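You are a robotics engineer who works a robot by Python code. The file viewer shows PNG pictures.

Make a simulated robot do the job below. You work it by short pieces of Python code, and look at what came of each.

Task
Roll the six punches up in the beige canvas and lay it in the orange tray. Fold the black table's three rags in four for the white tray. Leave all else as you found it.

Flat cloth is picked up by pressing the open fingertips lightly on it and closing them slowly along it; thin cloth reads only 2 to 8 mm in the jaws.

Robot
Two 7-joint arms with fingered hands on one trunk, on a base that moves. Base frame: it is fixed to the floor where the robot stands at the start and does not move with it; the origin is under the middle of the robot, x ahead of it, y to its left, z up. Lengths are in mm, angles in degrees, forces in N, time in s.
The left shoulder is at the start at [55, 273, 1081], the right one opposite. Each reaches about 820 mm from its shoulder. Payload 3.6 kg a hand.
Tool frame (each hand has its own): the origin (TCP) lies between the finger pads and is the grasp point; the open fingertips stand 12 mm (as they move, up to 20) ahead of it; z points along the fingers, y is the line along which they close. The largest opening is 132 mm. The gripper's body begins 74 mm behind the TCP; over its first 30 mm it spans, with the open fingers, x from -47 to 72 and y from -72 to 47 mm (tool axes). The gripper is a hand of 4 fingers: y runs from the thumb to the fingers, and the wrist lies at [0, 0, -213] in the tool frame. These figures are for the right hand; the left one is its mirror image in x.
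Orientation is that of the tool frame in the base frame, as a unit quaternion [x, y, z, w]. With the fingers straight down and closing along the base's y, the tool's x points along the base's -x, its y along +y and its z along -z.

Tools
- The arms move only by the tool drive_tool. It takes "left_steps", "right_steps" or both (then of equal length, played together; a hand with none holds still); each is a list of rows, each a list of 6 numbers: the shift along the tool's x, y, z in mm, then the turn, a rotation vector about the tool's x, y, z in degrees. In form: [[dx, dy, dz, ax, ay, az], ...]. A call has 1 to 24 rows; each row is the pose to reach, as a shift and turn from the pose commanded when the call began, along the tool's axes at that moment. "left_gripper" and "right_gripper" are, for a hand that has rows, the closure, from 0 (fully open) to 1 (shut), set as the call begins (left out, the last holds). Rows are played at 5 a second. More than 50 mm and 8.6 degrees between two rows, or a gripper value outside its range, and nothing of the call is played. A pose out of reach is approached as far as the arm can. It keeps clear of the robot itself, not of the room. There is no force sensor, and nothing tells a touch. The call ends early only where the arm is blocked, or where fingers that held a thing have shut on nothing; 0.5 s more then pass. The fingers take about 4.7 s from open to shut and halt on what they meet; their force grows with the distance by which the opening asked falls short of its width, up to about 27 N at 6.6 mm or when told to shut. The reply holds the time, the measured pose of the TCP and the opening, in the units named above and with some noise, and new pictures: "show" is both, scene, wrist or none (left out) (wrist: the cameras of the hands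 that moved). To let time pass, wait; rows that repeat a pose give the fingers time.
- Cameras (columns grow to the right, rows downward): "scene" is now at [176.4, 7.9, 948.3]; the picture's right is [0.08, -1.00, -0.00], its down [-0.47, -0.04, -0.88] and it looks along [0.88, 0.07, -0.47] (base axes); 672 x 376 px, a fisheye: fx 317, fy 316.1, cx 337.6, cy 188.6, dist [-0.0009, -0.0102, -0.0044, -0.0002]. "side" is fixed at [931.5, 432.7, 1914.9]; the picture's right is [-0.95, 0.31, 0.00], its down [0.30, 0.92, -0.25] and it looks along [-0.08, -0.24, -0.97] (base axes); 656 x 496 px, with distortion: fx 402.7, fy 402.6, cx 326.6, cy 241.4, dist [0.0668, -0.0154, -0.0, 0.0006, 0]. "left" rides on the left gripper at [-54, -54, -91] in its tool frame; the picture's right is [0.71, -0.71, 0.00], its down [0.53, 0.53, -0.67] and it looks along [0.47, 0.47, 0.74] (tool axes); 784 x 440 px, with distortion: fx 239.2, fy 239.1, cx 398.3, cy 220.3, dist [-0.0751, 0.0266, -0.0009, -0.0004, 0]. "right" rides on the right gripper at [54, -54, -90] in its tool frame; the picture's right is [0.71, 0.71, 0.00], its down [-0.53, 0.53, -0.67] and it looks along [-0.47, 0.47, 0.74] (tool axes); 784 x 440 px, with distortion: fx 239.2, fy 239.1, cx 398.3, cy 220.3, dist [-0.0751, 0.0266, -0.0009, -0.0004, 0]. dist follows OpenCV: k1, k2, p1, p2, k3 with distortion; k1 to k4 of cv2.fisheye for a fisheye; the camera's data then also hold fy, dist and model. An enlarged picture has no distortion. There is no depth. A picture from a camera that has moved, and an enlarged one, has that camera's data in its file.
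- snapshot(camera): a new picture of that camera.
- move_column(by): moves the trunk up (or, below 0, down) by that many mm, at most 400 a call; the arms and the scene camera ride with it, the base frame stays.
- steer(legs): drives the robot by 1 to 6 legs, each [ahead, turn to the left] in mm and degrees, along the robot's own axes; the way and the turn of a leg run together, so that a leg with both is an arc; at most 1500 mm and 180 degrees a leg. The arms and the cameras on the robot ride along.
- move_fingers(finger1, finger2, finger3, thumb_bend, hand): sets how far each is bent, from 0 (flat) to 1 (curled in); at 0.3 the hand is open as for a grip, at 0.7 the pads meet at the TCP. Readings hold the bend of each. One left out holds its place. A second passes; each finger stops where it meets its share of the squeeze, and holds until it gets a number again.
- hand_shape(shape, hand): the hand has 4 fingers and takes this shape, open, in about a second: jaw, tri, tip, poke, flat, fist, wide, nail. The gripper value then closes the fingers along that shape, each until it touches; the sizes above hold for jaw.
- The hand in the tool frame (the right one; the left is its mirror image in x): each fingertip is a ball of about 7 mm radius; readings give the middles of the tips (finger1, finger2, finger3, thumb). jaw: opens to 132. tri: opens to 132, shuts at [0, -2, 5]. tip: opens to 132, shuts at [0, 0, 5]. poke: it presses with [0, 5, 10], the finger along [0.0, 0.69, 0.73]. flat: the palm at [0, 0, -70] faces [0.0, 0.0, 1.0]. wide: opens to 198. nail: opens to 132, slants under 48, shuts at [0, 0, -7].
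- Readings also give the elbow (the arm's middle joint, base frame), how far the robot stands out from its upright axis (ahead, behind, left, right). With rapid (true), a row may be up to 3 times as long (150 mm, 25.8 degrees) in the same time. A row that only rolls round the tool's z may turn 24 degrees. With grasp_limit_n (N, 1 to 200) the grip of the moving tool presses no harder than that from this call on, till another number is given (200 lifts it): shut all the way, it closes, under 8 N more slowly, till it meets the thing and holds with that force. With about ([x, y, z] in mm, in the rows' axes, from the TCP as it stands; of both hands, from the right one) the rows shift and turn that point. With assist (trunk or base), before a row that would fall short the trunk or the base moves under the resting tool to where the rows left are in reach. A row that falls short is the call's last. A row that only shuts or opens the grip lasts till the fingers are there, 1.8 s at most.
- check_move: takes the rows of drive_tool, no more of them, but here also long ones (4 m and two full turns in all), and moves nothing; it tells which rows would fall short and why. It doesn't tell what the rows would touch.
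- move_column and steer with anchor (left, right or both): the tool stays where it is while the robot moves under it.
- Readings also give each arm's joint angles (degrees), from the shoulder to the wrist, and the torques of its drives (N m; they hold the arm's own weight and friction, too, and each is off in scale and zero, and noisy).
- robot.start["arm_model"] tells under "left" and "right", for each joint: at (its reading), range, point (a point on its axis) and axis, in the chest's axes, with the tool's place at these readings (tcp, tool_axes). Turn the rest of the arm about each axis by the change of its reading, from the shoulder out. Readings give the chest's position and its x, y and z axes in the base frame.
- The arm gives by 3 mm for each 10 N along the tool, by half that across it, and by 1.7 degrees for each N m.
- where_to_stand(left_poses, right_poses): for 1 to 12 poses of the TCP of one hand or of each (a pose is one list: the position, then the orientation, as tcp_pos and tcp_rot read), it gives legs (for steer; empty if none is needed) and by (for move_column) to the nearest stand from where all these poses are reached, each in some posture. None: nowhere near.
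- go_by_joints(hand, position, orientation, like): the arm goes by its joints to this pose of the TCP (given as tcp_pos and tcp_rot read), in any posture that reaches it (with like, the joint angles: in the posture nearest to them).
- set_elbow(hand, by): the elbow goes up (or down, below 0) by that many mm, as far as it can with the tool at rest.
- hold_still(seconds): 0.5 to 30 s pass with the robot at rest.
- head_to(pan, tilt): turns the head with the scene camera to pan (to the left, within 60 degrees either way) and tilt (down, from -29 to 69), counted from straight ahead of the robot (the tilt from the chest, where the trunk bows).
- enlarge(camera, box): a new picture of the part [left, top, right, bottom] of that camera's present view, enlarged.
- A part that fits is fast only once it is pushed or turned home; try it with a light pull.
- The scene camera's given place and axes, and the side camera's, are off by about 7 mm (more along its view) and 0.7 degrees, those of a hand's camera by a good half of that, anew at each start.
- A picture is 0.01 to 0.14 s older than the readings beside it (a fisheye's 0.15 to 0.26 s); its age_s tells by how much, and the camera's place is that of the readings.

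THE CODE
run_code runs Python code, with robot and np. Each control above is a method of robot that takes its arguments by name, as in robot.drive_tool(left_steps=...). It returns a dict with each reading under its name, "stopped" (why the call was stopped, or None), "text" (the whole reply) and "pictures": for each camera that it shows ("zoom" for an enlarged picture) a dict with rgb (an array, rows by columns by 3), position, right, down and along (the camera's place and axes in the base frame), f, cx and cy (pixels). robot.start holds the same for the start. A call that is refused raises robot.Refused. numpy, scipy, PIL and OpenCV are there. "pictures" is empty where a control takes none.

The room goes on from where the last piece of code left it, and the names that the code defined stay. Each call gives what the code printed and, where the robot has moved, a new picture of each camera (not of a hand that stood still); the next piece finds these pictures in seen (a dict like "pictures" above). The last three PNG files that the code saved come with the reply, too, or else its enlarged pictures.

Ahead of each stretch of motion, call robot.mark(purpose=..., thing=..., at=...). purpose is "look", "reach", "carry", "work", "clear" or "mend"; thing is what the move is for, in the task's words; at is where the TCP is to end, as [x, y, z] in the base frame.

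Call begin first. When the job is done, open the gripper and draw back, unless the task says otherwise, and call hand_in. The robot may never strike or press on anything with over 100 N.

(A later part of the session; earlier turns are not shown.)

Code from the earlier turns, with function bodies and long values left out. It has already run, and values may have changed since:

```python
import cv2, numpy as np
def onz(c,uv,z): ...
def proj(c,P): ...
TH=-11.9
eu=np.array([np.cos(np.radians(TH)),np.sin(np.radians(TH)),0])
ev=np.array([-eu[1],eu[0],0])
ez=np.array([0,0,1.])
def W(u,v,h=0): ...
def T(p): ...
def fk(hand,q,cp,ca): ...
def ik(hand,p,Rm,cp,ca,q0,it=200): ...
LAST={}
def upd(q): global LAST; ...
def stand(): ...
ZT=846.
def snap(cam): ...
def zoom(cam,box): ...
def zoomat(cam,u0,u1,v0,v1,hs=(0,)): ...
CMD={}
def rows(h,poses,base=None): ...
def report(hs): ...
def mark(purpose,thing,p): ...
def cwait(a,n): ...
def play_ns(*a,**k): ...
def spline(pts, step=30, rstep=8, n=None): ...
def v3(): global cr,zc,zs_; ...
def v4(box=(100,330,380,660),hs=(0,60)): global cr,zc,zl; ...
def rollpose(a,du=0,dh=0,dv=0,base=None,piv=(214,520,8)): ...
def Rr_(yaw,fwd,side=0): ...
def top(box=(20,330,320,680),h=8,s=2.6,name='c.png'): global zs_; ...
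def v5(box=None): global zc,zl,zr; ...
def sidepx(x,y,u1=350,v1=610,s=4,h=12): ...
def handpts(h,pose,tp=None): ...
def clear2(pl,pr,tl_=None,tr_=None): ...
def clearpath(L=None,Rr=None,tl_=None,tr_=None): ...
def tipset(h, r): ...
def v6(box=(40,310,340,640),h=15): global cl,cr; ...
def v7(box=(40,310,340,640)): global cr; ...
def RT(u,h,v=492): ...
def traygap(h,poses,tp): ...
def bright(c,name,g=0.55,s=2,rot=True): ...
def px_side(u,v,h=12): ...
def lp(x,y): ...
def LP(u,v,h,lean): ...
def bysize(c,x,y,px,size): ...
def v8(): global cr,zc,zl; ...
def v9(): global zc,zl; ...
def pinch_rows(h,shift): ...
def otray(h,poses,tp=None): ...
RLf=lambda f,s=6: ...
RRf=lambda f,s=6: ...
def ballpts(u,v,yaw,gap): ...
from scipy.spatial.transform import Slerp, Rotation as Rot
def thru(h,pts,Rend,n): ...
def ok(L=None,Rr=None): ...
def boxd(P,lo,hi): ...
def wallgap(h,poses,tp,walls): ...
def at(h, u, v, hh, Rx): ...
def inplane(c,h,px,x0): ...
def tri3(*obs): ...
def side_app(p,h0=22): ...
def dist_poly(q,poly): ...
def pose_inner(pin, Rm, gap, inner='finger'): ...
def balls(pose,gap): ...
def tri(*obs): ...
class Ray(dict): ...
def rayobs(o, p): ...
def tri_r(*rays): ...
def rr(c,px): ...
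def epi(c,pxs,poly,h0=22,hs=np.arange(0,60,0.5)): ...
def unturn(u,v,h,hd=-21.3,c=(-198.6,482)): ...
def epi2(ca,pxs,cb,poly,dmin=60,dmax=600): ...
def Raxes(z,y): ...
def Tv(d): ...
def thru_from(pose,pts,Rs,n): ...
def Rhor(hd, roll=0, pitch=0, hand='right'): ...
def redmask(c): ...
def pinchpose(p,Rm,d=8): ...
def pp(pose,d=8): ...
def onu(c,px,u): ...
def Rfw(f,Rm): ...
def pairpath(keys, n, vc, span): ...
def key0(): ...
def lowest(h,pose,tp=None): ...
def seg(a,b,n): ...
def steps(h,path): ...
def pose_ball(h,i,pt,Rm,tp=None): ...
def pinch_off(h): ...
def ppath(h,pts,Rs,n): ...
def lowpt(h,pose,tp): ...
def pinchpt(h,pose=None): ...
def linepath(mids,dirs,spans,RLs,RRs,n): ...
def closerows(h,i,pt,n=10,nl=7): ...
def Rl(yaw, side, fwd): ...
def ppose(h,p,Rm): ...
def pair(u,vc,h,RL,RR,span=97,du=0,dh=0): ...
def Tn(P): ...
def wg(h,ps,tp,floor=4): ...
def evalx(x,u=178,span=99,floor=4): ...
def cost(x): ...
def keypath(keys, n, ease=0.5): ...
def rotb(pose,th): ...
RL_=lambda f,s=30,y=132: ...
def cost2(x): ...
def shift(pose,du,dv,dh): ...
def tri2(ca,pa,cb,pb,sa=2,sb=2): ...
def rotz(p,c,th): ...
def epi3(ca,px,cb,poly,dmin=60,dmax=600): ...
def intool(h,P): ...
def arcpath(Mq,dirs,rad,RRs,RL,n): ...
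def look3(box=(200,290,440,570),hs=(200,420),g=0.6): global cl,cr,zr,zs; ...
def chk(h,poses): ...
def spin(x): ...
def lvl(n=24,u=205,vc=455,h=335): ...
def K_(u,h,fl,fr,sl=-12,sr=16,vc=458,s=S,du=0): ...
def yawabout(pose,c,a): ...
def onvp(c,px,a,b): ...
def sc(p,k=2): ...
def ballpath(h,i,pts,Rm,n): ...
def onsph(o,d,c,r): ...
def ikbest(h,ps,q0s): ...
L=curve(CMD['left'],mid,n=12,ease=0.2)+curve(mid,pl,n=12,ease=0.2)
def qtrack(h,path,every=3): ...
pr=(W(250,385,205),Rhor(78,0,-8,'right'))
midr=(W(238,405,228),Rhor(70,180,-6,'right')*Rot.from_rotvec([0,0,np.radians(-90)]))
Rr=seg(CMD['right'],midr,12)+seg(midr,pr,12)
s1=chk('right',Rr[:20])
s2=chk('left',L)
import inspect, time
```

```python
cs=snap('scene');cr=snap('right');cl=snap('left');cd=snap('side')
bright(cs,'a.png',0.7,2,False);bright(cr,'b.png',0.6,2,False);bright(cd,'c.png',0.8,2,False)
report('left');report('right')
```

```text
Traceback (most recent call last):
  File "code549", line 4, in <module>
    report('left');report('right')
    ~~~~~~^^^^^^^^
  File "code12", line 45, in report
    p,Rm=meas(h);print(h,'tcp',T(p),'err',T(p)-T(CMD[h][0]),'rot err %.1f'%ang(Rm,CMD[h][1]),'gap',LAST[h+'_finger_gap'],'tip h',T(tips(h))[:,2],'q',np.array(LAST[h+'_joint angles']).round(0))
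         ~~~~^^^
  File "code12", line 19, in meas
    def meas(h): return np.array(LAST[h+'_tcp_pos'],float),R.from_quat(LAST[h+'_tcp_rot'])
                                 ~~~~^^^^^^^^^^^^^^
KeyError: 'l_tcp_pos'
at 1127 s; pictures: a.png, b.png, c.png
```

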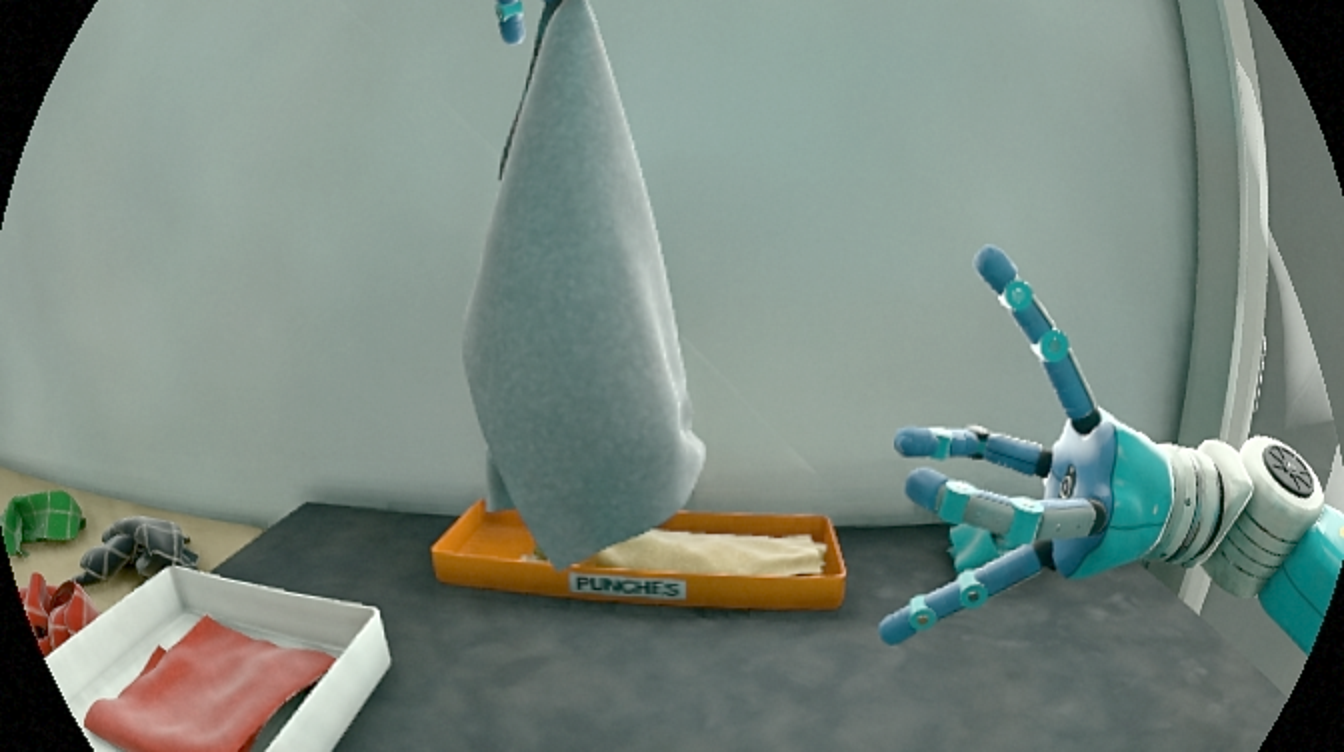

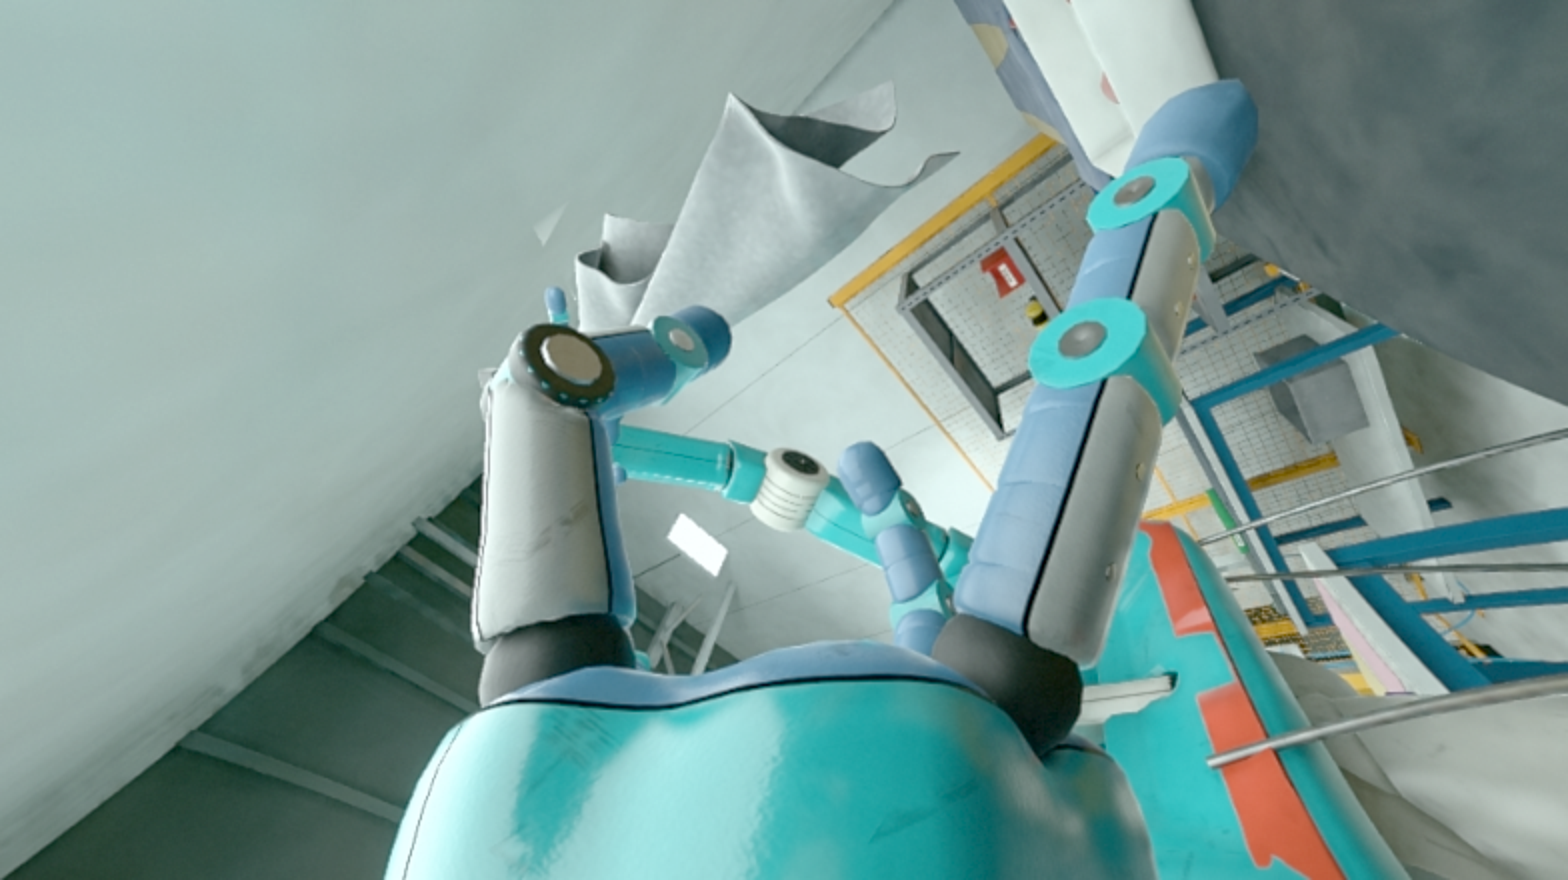

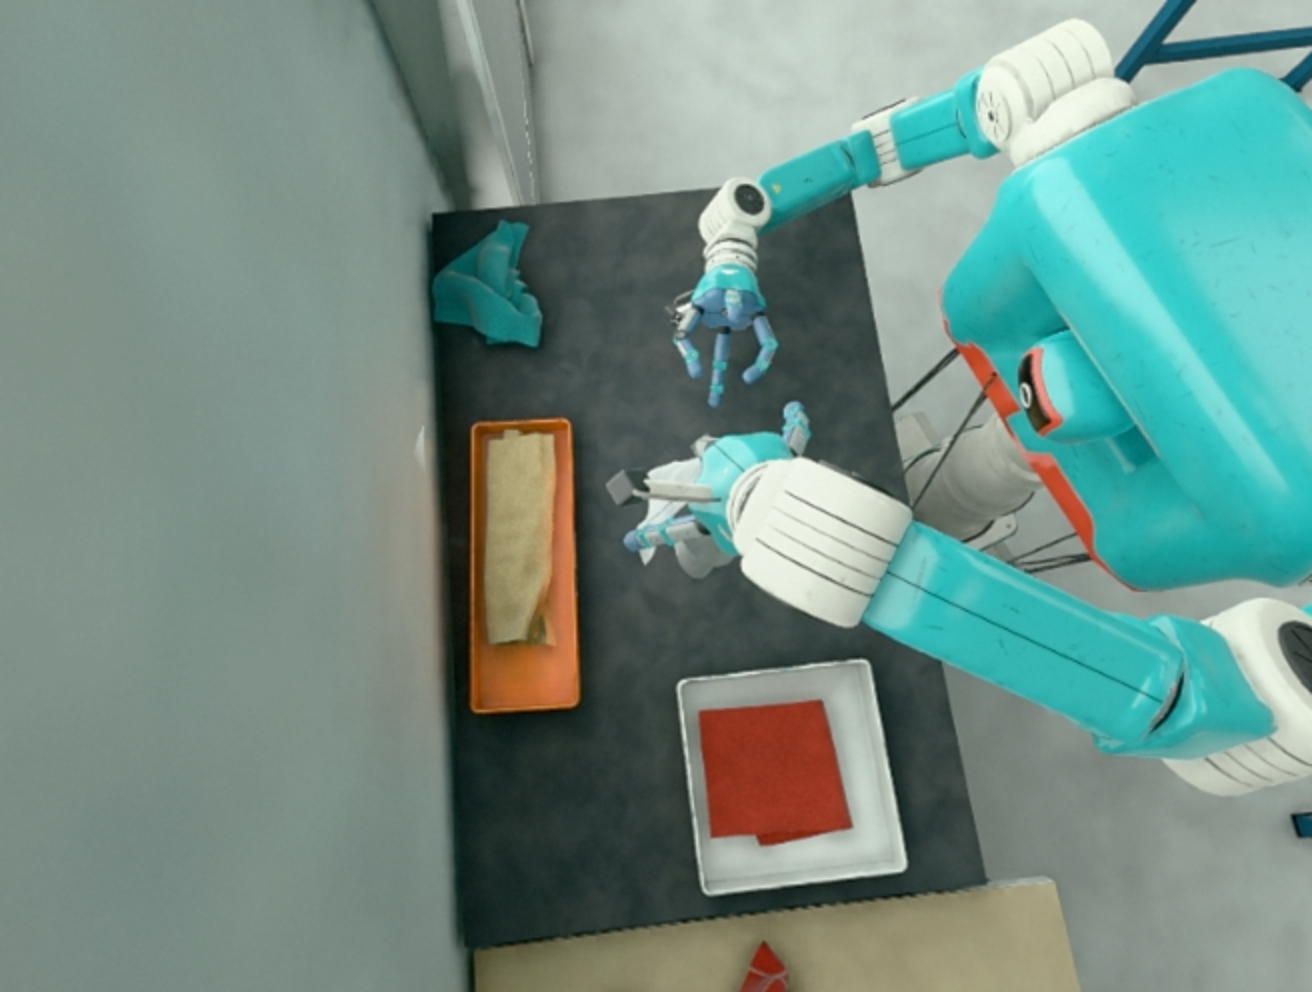

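```python
report(['left','right'])
zr=zoom('right',(300,10,520,180));zs=zoom('scene',(215,130,385,300))
print(zr['rgb'].shape,zs['rgb'].shape)
bright(zr,'a.png',0.8,2,False);bright(zs,'b.png',0.7,2,False)
zd=zoom('side',(290,195,400,305));bright(zd,'c.png',0.8,2,False);print(zd['rgb'].shape)
```

```text
left tcp [299.1 563.8 457.1] err [ 0.2  0.1 -0.5] rot err 0.2 gap 0.0 tip h [445.4 445.6 462.8 453.4] q [122.  21. -83.  41. -43.  87. -27.]
right tcp [250.1 384.2 205.7] err [ 0.1 -0.8  0.7] rot err 0.5 gap 45.6 tip h [112.6 205.9 300.  206. ] q [ -8.  29.   3. 122. -68.  47.  22.]
(443, 784, 3) (672, 672, 3)
(502, 656, 3)
at 1127 s; pictures: a.png, b.png, c.png
```

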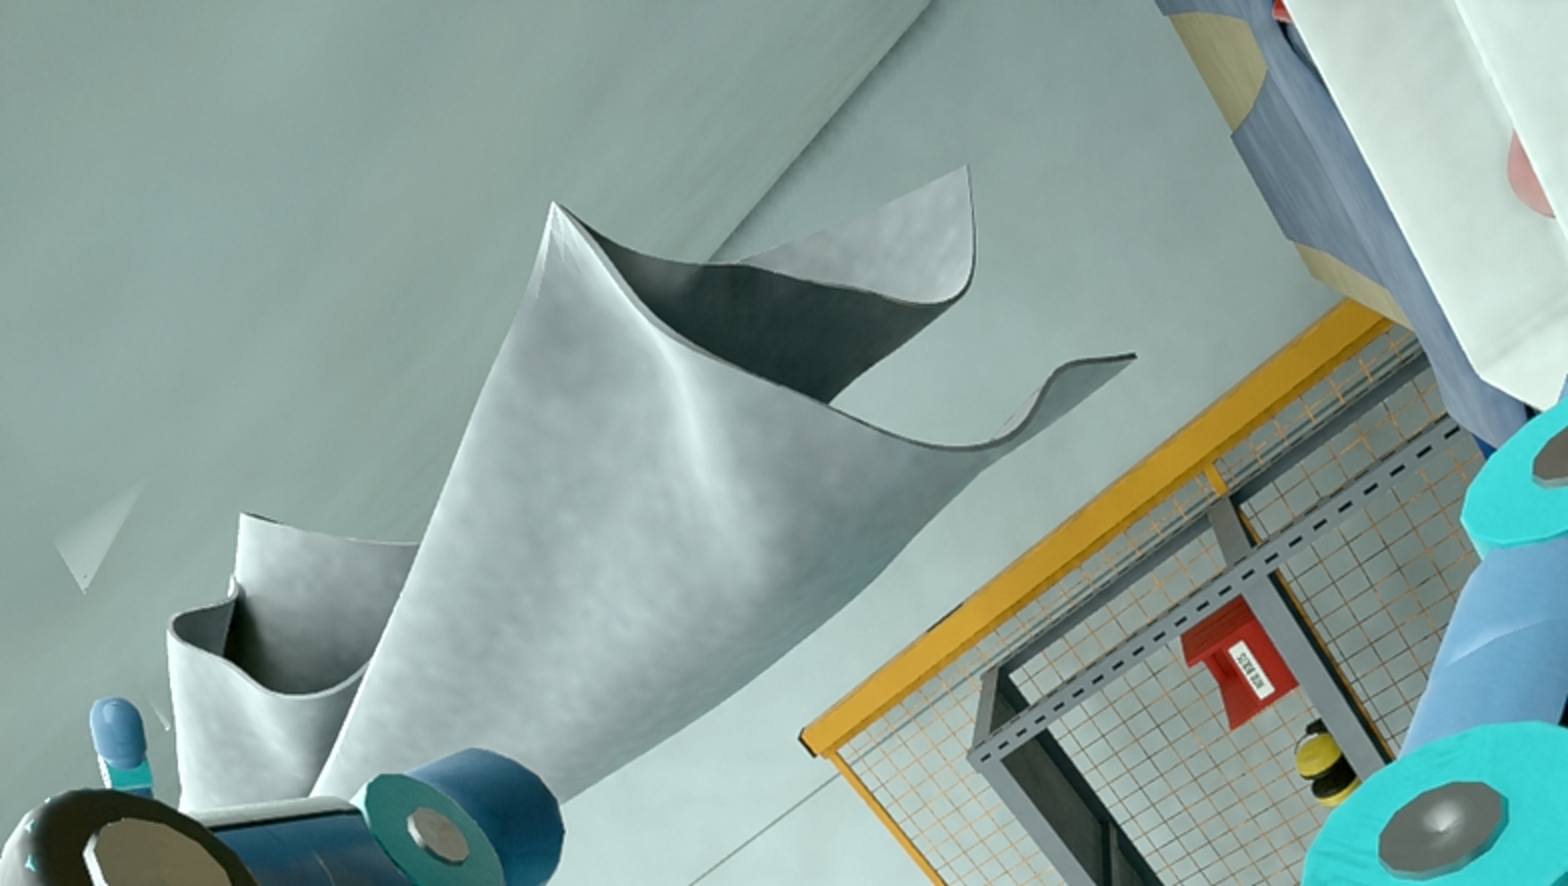

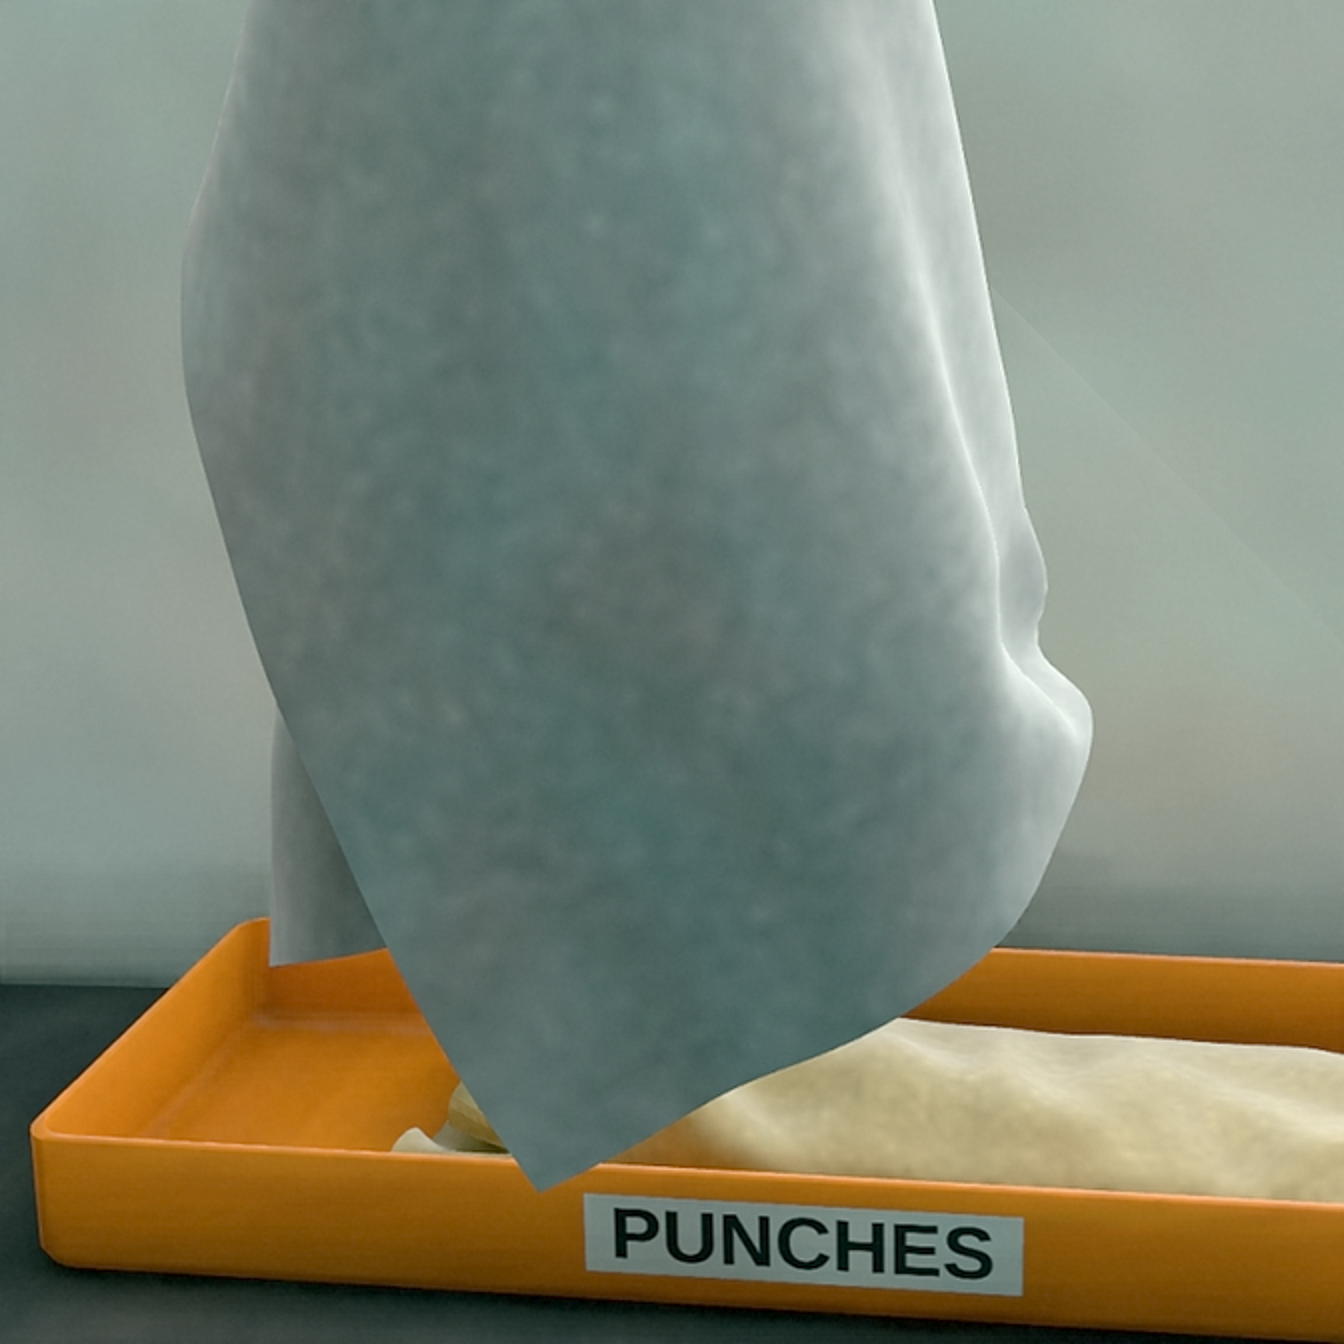

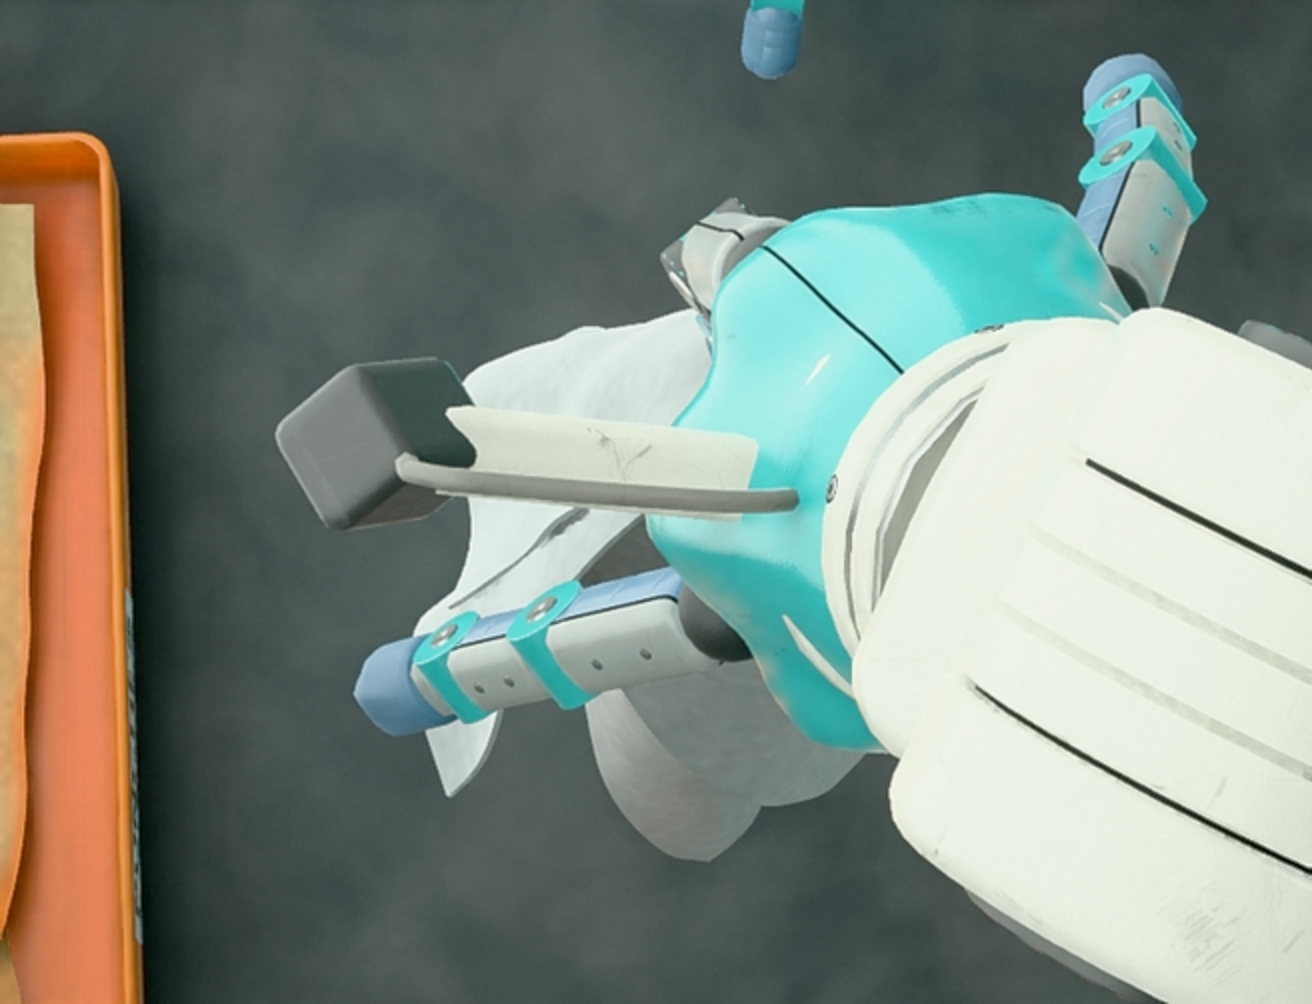

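```python
print(tri2(zr,(1136,356),zs,(540,1190)))
print(tri2(zr,(967,166),zs,(272,966)))
o,d=rr(zr,(553/2,203/2));print(T(o),Tv(d))
Mp=W(*pinchpt('left'));print(T(Mp))
for t in range(80,200,10):
    P=o+d*t;print(t,T(P),round(np.linalg.norm(P-Mp)),(2*proj(zs,P)).round(0),(2*proj(zd,P)).round(0))
bright(cl,'a.png',0.7,2,False)
```

```text
(array([253.7, 555.7, 147.4]), [2.9, 2.9])
(array([300.2, 606.6, 156.4]), [2.9, 2.9])
[287.8 288.8 138.6] [0.2 0.9 0.3]
[300. 560. 450.]
80 [305.1 363.8 160.4] 350 [1904.  940.] [571. -76.]
90 [307.2 373.2 163.1] 342 [1836.  916.] [568. -45.]
100 [309.4 382.6 165.8] 335 [1769.  892.] [564. -14.]
110 [311.5 391.9 168.6] 328 [1703.  868.] [560.  17.]
120 [313.7 401.3 171.3] 321 [1638.  844.] [556.  48.]
130 [315.9 410.7 174. ] 314 [1573.  821.] [551.  80.]
140 [318.  420.1 176.8] 308 [1510.  798.] [547. 112.]
150 [320.2 429.4 179.5] 301 [1447.  775.] [543. 145.]
160 [322.3 438.8 182.2] 295 [1384.  753.] [539. 177.]
170 [324.5 448.2 184.9] 289 [1322.  730.] [535. 211.]
180 [326.7 457.6 187.7] 283 [1261.  708.] [530. 244.]
190 [328.8 466.9 190.4] 277 [1201.  686.] [526. 278.]
at 1127 s; pictures: a.png
```

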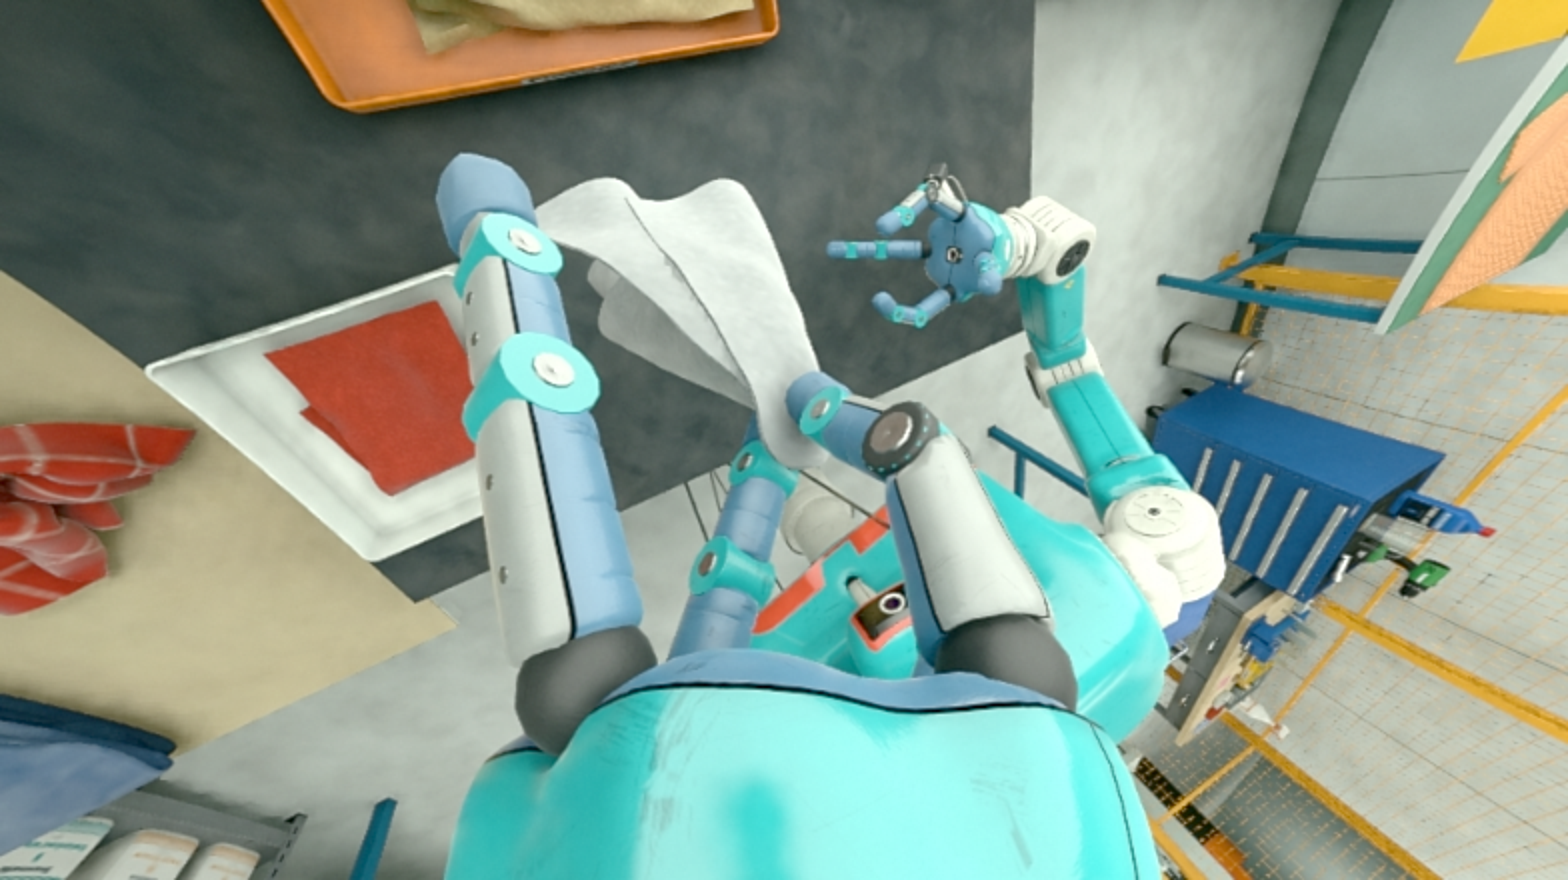

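```python
for t in range(200,250,6):
    P=o+d*t;print(t,T(P),round(np.linalg.norm(P-Mp)),(2*proj(zs,P)).round(0),(2*proj(zd,P)).round(0),(2*proj(cl,P)).round(0))
sc=lambda a:[(x/2,y/2) for x,y in a]
near=[(580,232),(610,275),(640,305),(680,340),(740,368),(830,404),(900,435),(970,448),(1030,420),(1060,370),(1136,356)]
poly=[(1045,590),(1037,645),(1085,700),(1092,750),(1060,840),(1010,930),(900,1015),(740,1085),(540,1190)]
epi2(zr,sc(near),zs,sc(poly),100,400)
zl=zoom('left',(260,70,420,240));bright(zl,'a.png',0.9,2,False)
```

```text
200 [331.  476.3 193.1] 272 [1141.  665.] [522. 312.] [751. 188.]
206 [332.3 481.9 194.8] 269 [1105.  652.] [519. 333.] [744. 188.]
212 [333.6 487.6 196.4] 266 [1070.  639.] [516. 354.] [737. 189.]
218 [334.9 493.2 198. ] 263 [1035.  627.] [514. 375.] [730. 189.]
224 [336.2 498.8 199.7] 260 [1000.  614.] [511. 396.] [722. 189.]
230 [337.5 504.4 201.3] 258 [966. 601.] [508. 418.] [715. 190.]
236 [338.8 510.1 202.9] 255 [931. 589.] [505. 439.] [707. 190.]
242 [340.1 515.7 204.6] 253 [897. 577.] [503. 461.] [699. 191.]
248 [341.4 521.3 206.2] 250 [863. 564.] [500. 482.] [691. 191.]
(290.0, 116.0) 0.8 [329.5 492.4 197.3]
(305.0, 137.5) 0.3 [322.7 492.  197.7]
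(320.0, 152.5) 0.0 [316.5 488.7 196. ]
(340.0, 170.0) 0.2 [308.8 485.2 193.6]
(370.0, 184.0) 0.6 [300.1 484.5 189.1]
(415.0, 202.0) 0.3 [287.7 487.9 182.9]
(450.0, 217.5) 0.1 [277.3 491.7 178.4]
(485.0, 224.0) 0.1 [268.3 498.2 172.6]
(515.0, 210.0) 0.5 [264.2 509.5 164.9]
(530.0, 185.0) 0.2 [265.8 520.9 158.5]
(568.0, 178.0) 0.1 [256.5 544.7 149.5]
at 1127 s; pictures: a.png
```

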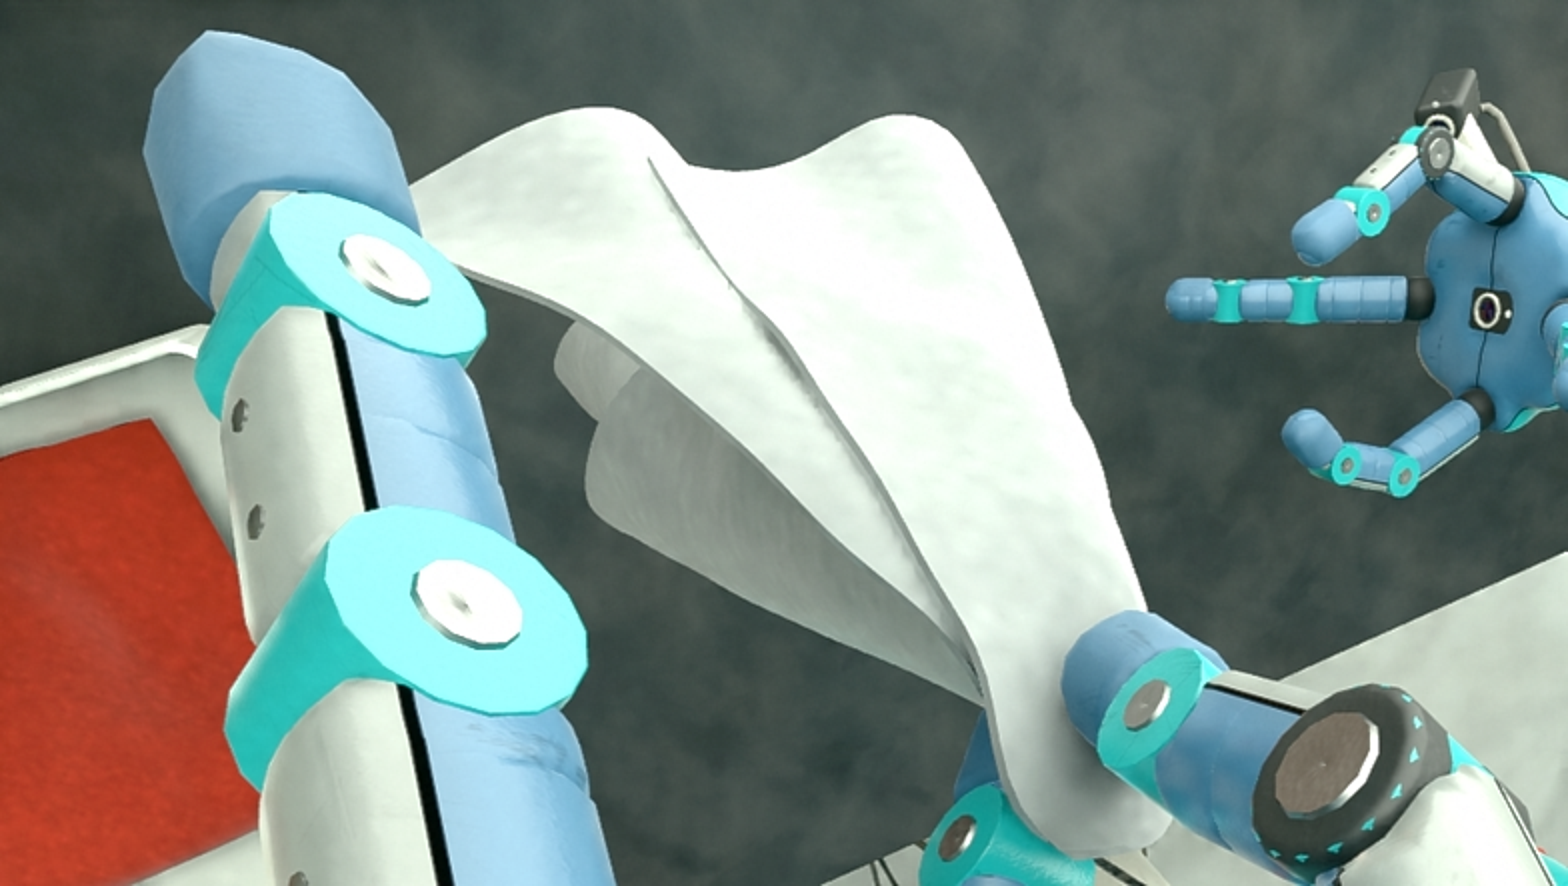

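```python
far=[(553,203),(575,220),(600,238),(650,257),(700,264),(750,265),(850,285),(930,302),(968,285),(974,230)]
polyl=[(960,145),(930,120),(900,115),(860,125),(810,155),(750,170),(690,165),(650,125),(600,108),(540,120),(480,150),(410,185)]
epi2(zr,sc(far),zl,sc(polyl),100,400)
for px in [(960,145),(930,120),(900,115),(860,125),(810,155),(750,170),(690,165)]:
    print(px,T(onz(zl,(px[0]/2,px[1]/2),ZT+197)))
print('fold ridge');
for px in [(1000,230),(1040,330),(1072,400),(1105,480),(1143,610)]:
    o2,d2=rr(zl,(px[0]/2,px[1]/2));print(px,[T(o2+d2*t).round(0).tolist() for t in (200,260,320)])
```

```text
(276.5, 101.5) 0.0 [332.4 482.4 194.9]
(287.5, 110.0) 0.0 [341.  539.4 210.3]
(300.0, 119.0) 10.4 [336.5 542.1 209.5]
(325.0, 128.5) 24.0 [318.2 480.6 188.6]
(350.0, 132.0) 33.5 [312.5 479.  183.5]
(375.0, 132.5) 41.3 [307.4 476.7 177.9]
(425.0, 142.5) 58.2 [296.2 471.7 168.6]
(465.0, 151.0) 70.3 [287.7 466.3 161.4]
(484.0, 142.5) 71.7 [286.  464.4 156.7]
(487.0, 115.0) 64.0 [289.9 465.2 153. ]
(960, 145) [331.  481.8 197. ]
(930, 120) [338.9 488.2 197. ]
(900, 115) [342.1 495.9 197. ]
(860, 125) [342.6 507.3 197. ]
(810, 155) [339.4 522.7 197. ]
(750, 170) [340.1 539.1 197. ]
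(690, 165) [345.1 553.3 197. ]
fold ridge
(1000, 230) [[334.0, 531.0, 369.0], [326.0, 513.0, 312.0], [317.0, 495.0, 255.0]]
(1040, 330) [[320.0, 530.0, 372.0], [306.0, 511.0, 316.0], [293.0, 493.0, 261.0]]
(1072, 400) [[309.0, 528.0, 375.0], [292.0, 510.0, 321.0], [275.0, 491.0, 266.0]]
(1105, 480) [[296.0, 528.0, 380.0], [276.0, 509.0, 327.0], [255.0, 490.0, 274.0]]
(1143, 610) [[276.0, 529.0, 388.0], [250.0, 511.0, 338.0], [223.0, 493.0, 287.0]]
at 1127 s; pictures: none, as the robot has not moved
```

```python
print({k:v for k,v in LAST.items() if 'stand' in k or 'robot' in k or 'chest' in k or 'trunk' in k or 'column' in k})
print('start in table frame',T([0,0,0]),'TH',TH,'stand',stand())
for nm,px in [('cart foot',(1150,440)),('cart foot2',(1230,560)),('bin',(1170,350)),('rack foot',(990,430)),('rack2',(1160,282))]:
    print(nm,T(onz(cl,(px[0]/2,px[1]/2),0)))
for nm,px in [('blue1',(1115,75)),('blue2',(1295,822)),('base',(910,420)),('base2',(1015,530))]:
    print(nm,T(onz(cd,(px[0]/2,px[1]/2),0)),T(onz(cd,(px[0]/2,px[1]/2),200)))
print(LAST['text'][:1800])
```

```text
{'trunk travel left (down, up)': [-494.0, 182.0], 'robot x, y, heading': [321.0, 283.7, 8.1], 'stands out': [600.0, 260.0, 340.0, 510.0], 'chest position': [325.6, 288.4, 1216.5], 'chest axes': [[0.9893, 0.1455, -0.0118], [-0.1455, 0.9894, 0.0], [0.0117, 0.0017, 0.9999]]}
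start in table frame [-449.6  101.5 -846. ] TH -11.9 stand (np.float64(-193.98521153315102), np.float64(445.26871404404625), 20.0)
cart foot [-1641.4 -1873.8  -846. ]
cart foot2 [-3960.8 -3614.8  -846. ]
bin [-1047.5 -1872.7  -846. ]
rack foot [-977.  -656.2 -846. ]
rack2 [ -620.7 -1681.5  -846. ]
blue1 [-1058.9  -759.7  -846. ] [-908.6 -604.3 -646. ]
blue2 [-976.9 1128.8 -846. ] [-835.2 1085.9 -646. ]
base [-343.3  149.8 -846. ] [-268.1  209.7 -646. ]
base2 [-538.1  448.1 -846. ] [-442.5  476.6 -646. ]
t: 1125.3
left_tcp_pos: [827.9, 298.0, 1303.1]
left_tcp_rot: [-0.179, 0.957, -0.226, -0.023]
left_finger_gap: 0.0
left_shape: tip
left_bend: [0.19, 0.65, 0.27, 0.7]
left_fingertips: [[-83.1, -0.1, 1.5], [-0.2, 5.8, 10.0], [76.0, 0.2, 4.1], [0.2, -6.1, 7.0]]
left_joint angles: [121.8, 21.1, -83.2, 41.1, -43.1, 87.3, -26.7]
left_joint torques: [19.21, 8.72, 4.53, -2.54, 0.21, -0.3, 0.09]
left_elbow: [594.1, 546.8, 1402.1]
right_tcp_pos: [743.0, 132.4, 1051.7]
right_tcp_rot: [-0.36, 0.552, 0.411, 0.63]
right_finger_gap: 45.6
right_shape: tip
right_bend: [0.08, 0.56, 0.06, 0.56]
right_fingertips: [[93.0, 0.1, -7.2], [0.5, 28.6, 5.4], [-96.4, 0.4, -9.5], [0.3, -28.9, 4.8]]
right_joint angles: [-7.6, 28.6, 2.6, 121.9, -68.5, 46.7, 21.9]
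right_joint torques: [4.08, 5.44, 2.11, 3.62, 0.44, -0.48, 0.18]
right_elbow: [390.8, -140.0, 943.9]
left joints allow a turn about the tool's z of: [150.0, -210.0]
right joints allow a turn about the tool's z of: [260.0, -200.0]
trunk travel left (down, up): [-494.0, 182.0]
robot x, y, heading: [321.0, 283.7, 8.1]
stands out: [600.0, 260.0, 340.0, 510.0]
chest position: [325.6, 288.4, 1216.5]
chest axes: [[0.9893, 0.1455, -0.0118], [-0.1455, 0.9894, 0.0], [0.0117, 0.0017, 0.9999]]
head pan, tilt: [-18.0, 11.9]
at 1127 s; pictures: none, as the robot has not moved
```

```python
def vmap(st):
    # returns f: future pose -> equivalent pose at the present stand, g: inverse for points
    u0,v0,h0=stand(); a=np.radians(h0-st[2]); Rz=Rot.from_rotvec(a*ez)
    c1=W(st[0],st[1],0); c0=W(u0,v0,0); dz=(st[3] if len(st)>3 else 0)*ez
    f=lambda ps:(c0+Rz.apply(ps[0]-c1)-dz,Rz*ps[1])
    g=lambda p:c1+Rz.inv().apply(p+dz-c0)
    gi=lambda ps:(g(ps[0]),Rz.inv()*ps[1])
    return f,g,gi
def vtrack(h,keys,st,q0=None,n=8,names=None):
    f,g,gi=vmap(st); cp=np.array(LAST['chest position']);ca=LAST['chest axes'];q=np.array(LAST[h+'_joint angles'] if q0 is None else q0,float)
    cur=CMD[h]; out=[]
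    for i,k in enumerate(keys):
        k=f(k)
        for p,Rm in seg(cur,k,n): q,e=ik(h,p,Rm,cp,ca,q); out.append((p,Rm))
        cur=k; pts=fk(h,q,cp,ca)[2]
        print(h,(names[i] if names else i),q.round(0),round(e,1),'elbow',T(g(pts[3])).round(0),'wrist',T(g(pts[5])).round(0))
    return out
def hv(a): return np.array([np.cos(np.radians(a)),np.sin(np.radians(a)),0])
def plan(st,phi,vq,eta,pl=50,pr=60):
    f,g,gi=vmap(st)
    Qc=np.array([-40,vq,0.]); dl=hv(phi); df=hv(phi-90)
    Mend=Qc+dl*124+df*14+[0,0,16]; Nend=Mend+df*256+[0,0,14]
    M0=Qc-dl*15+df*14+[0,0,150]; N0=M0+df*256
    RL_=Rhor(phi-90,0,pl,'left'); RR_=Rhor(phi+90,0,pr,'right')
    Lc=gi(CMD['left']); print('left pinch after backing',pinchpt('left',Lc).round(0))
    Lp=yawabout(Lc,W(*pinchpt('left',Lc)),-35)
    Np=pinchpt('left',Lc)+np.array([-10,-75,-240])
    a=vtrack('left',[Lp,ppose('left',M0,RL_),ppose('left',Mend,RL_)],st,names=['yaw','start','end'])
    Qp=Qc+hv(phi-45)*23
    b=vtrack('right',[pinchpose(Np,Rhor(115,0,0,'right')),pinchpose(N0,RR_),pinchpose(Nend,RR_),pinchpose((Qp+Nend)/2+[-40,-60,130],Rhor(60,-45,30,'right')),pinchpose(Qp-hv(eta)*45,Rhor(eta,-90,5,'right')),pinchpose(Qp,Rhor(eta,-90,5,'right'))],st,names=['N','start','end','via','preQ','Q'])
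    print('M0',M0.round(0),'N0',N0.round(0),'Mend',Mend.round(0),'Nend',Nend.round(0))
    return a,b
st=(-194-240*np.cos(np.radians(20)),445-240*np.sin(np.radians(20)),20);print(st)
a,b=plan(st,48,385,10)
a=a+[a[-1]]*(len(b)-len(a))
print(ok(a,b)[:1500])
```

```text
(np.float64(-419.526228988618), np.float64(362.9151656018395), 20)
left pinch after backing [ 74. 478. 450.]
left yaw [122.   4. -86.   6. -37. 110. -71.] 24.4 elbow [-191.  593.  521.] wrist [ 72. 577. 641.]
left start [ 40. -21. -98.   4.  -7. 113. -20.] 433.3 elbow [-297.  548.  143.] wrist [-118.  495.  -79.]
left end [  57.  -21. -106.    4.  -16.  113.   -7.] 427.3 elbow [-250.  551.  188.] wrist [-24. 499.  15.]
right N [ 30.  30. -12.  84. -57.  79.  16.] 0.1 elbow [-80.  47. 153.] wrist [158. 203. 210.]
right start [ 49.  56. -28.  72. -84. 108.  -6.] 0.0 elbow [-18. -16. 289.] wrist [233. 119. 341.]
right end [ 72.  25. -62.   6. -76.  89. -38.] 25.7 elbow [ 13. 184. 307.] wrist [291. 217. 231.]
right via [ 100.   81. -145.  142. -162.   62. -170.] 329.6 elbow [-48. -66. 475.] wrist [-77. 115. 252.]
right preQ [  84.  -21. -145.  100. -130.  113. -170.] 46.0 elbow [-131.  372.  277.] wrist [-286.  363.   33.]
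right Q [  86.  -20. -145.   99. -134.  112. -170.] 57.3 elbow [-125.  374.  289.] wrist [-265.  375.   36.]
M0 [-40. 364. 150.] N0 [151. 193. 150.] Mend [ 53. 468.  16.] Nend [244. 296.  30.]
left hand would fall short: row 3, 4, 5 (row 3: the arm would meet the robot's body; short by 1.0 mm and 9.0 degrees; another posture of the arm reaches the last pose; with assist the robot looks for a place from which the rows are in reach)
right hand would fall short: row 12 (row 12: the arm is stretched; short by 25.0 mm and 0.0 degrees; another posture of the arm reaches the last pose; with assist the robot looks for a place from which the rows are in reach)
left fingertips at the last pose, as now bent (base frame): [[765.0, 344.0, 814.0], [801.0, 284.0, 861.0], [838.0, 244.0, 914.0], [810.0, 293.0, 863.0]]
right fingertips at the last pose, as now bent (base frame): [[702.0, 129.0, 848.0], [715.0, 222.0, 817.0], [707.0, 318.0, 847.0], [720.0, 222.0, 875.0]]
at 1127 s; pictures: scene, side
```

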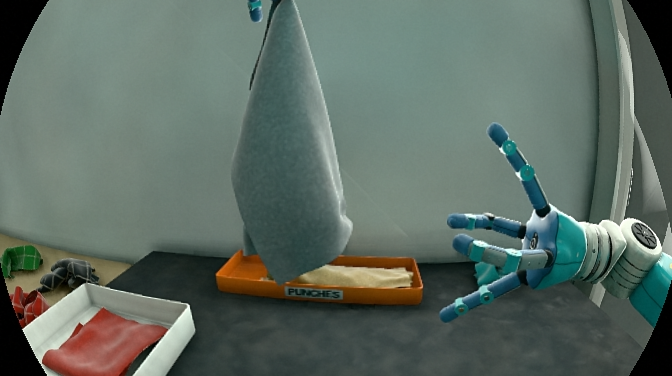

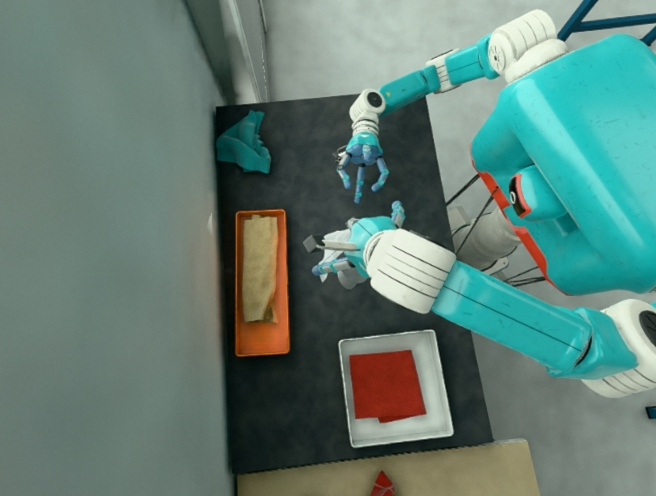

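```python
def chk2(L,Rr):
    a={}
    n=max(len(L or []),len(Rr or []))
    for h,x in(('left',L),('right',Rr)):
        if x: a[h+'_steps']=rows(h,list(x)+[x[-1]]*(n-len(x)))
    t=robot.check_move(**a)['text']; return '\n'.join(l[:260] for l in t.split('\n') if 'fingertips' not in l)
def plan2(b,phi,vq,eta,pl=50,pr=65,rr_=0,hd=20):
    st=(-194-b*np.cos(np.radians(20)),445-b*np.sin(np.radians(20)),hd)
    f,g,gi=vmap(st)
    Qc=np.array([-40,vq,0.]); dl=hv(phi); df=hv(phi-90)
    Mend=Qc+dl*124+df*14+[0,0,16]; Nend=Mend+df*256+[0,0,20]
    M0=Qc-dl*10+df*14+[0,0,150]; N0=M0+df*256
    RL_=Rhor(phi-90,0,pl,'left'); RR_=Rhor(phi+90,0,pr,'right'); RRe=Rot.from_rotvec(np.radians(rr_)*np.cross(eu*dl[0]+ev*dl[1],ez))*RR_
    Lc=gi(CMD['left']); p0=pinchpt('left',Lc)
    Lp=ppose('left',p0+[0,0,-10],Rl(0,-25,8)); Np=p0+np.array([-10,-75,-250])
    Qp=Qc+hv(phi-45)*23
    mid=(p0+M0)/2+[0,30,0]
    L=[Lp,Lp,ppose('left',mid,Rl(70,-32,15)),ppose('left',M0,RL_),ppose('left',Mend,RL_)]
    Rr=[pinchpose(Np-hv(115)*45,Rhor(115,0,0,'right')),pinchpose(Np,Rhor(115,0,0,'right')),pinchpose((Np+N0)/2,Rhor(125,0,30,'right')),pinchpose(N0,RR_),pinchpose(Nend,RRe),
        pinchpose(Nend+[-60,-50,110],Rhor(100,20,50,'right')),pinchpose(Qp+[-10,-130,120],Rhor(50,60,25,'right')),pinchpose(Qp-hv(eta)*60+[0,-20,20],Rhor(eta,90,5,'right')),pinchpose(Qp,Rhor(eta,90,5,'right'))]
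    print(b,phi,vq,eta,chk2([f(x) for x in L],[f(x) for x in Rr]))
for b,phi,vq,eta,rr_ in [(240,48,385,10,15),(200,48,385,15,0),(200,48,370,20,0),(220,48,385,15,10),(220,45,385,5,10)]:
    plan2(b,phi,vq,eta,rr_=rr_)
```

```text
240 48 385 10 right hand would fall short: row 7, 8, 9 (row 7: joint 4 at its end (1 is at the shoulder); short by 21.0 mm and 8.0 degrees; another posture of the arm reaches the last pose; with assist the robot looks for a place from which the rows are in reach)
200 48 385 15 right hand would fall short: row 7, 8 (row 7: joint 4 at its end (1 is at the shoulder); short by 44.0 mm and 17.0 degrees; another posture of the arm reaches the last pose; with assist the robot looks for a place from which the rows are in reach)
200 48 370 20 right hand would fall short: row 7, 8 (row 7: joint 4 at its end (1 is at the shoulder); short by 40.0 mm and 16.0 degrees; another posture of the arm reaches the last pose; with assist the robot looks for a place from which the rows are in reach)
220 48 385 15 right hand would fall short: row 7, 8, 9 (row 7: joint 4 at its end (1 is at the shoulder); short by 33.0 mm and 13.0 degrees; another posture of the arm reaches the last pose; with assist the robot looks for a place from which the rows are in reach)
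220 45 385 5 right hand would fall short: row 7, 8, 9 (row 7: joint 4 at its end (1 is at the shoulder); short by 32.0 mm and 13.0 degrees; another posture of the arm reaches the last pose; with assist the robot looks for a place from which the rows are in reach)
at 1127 s; pictures: scene, side
```

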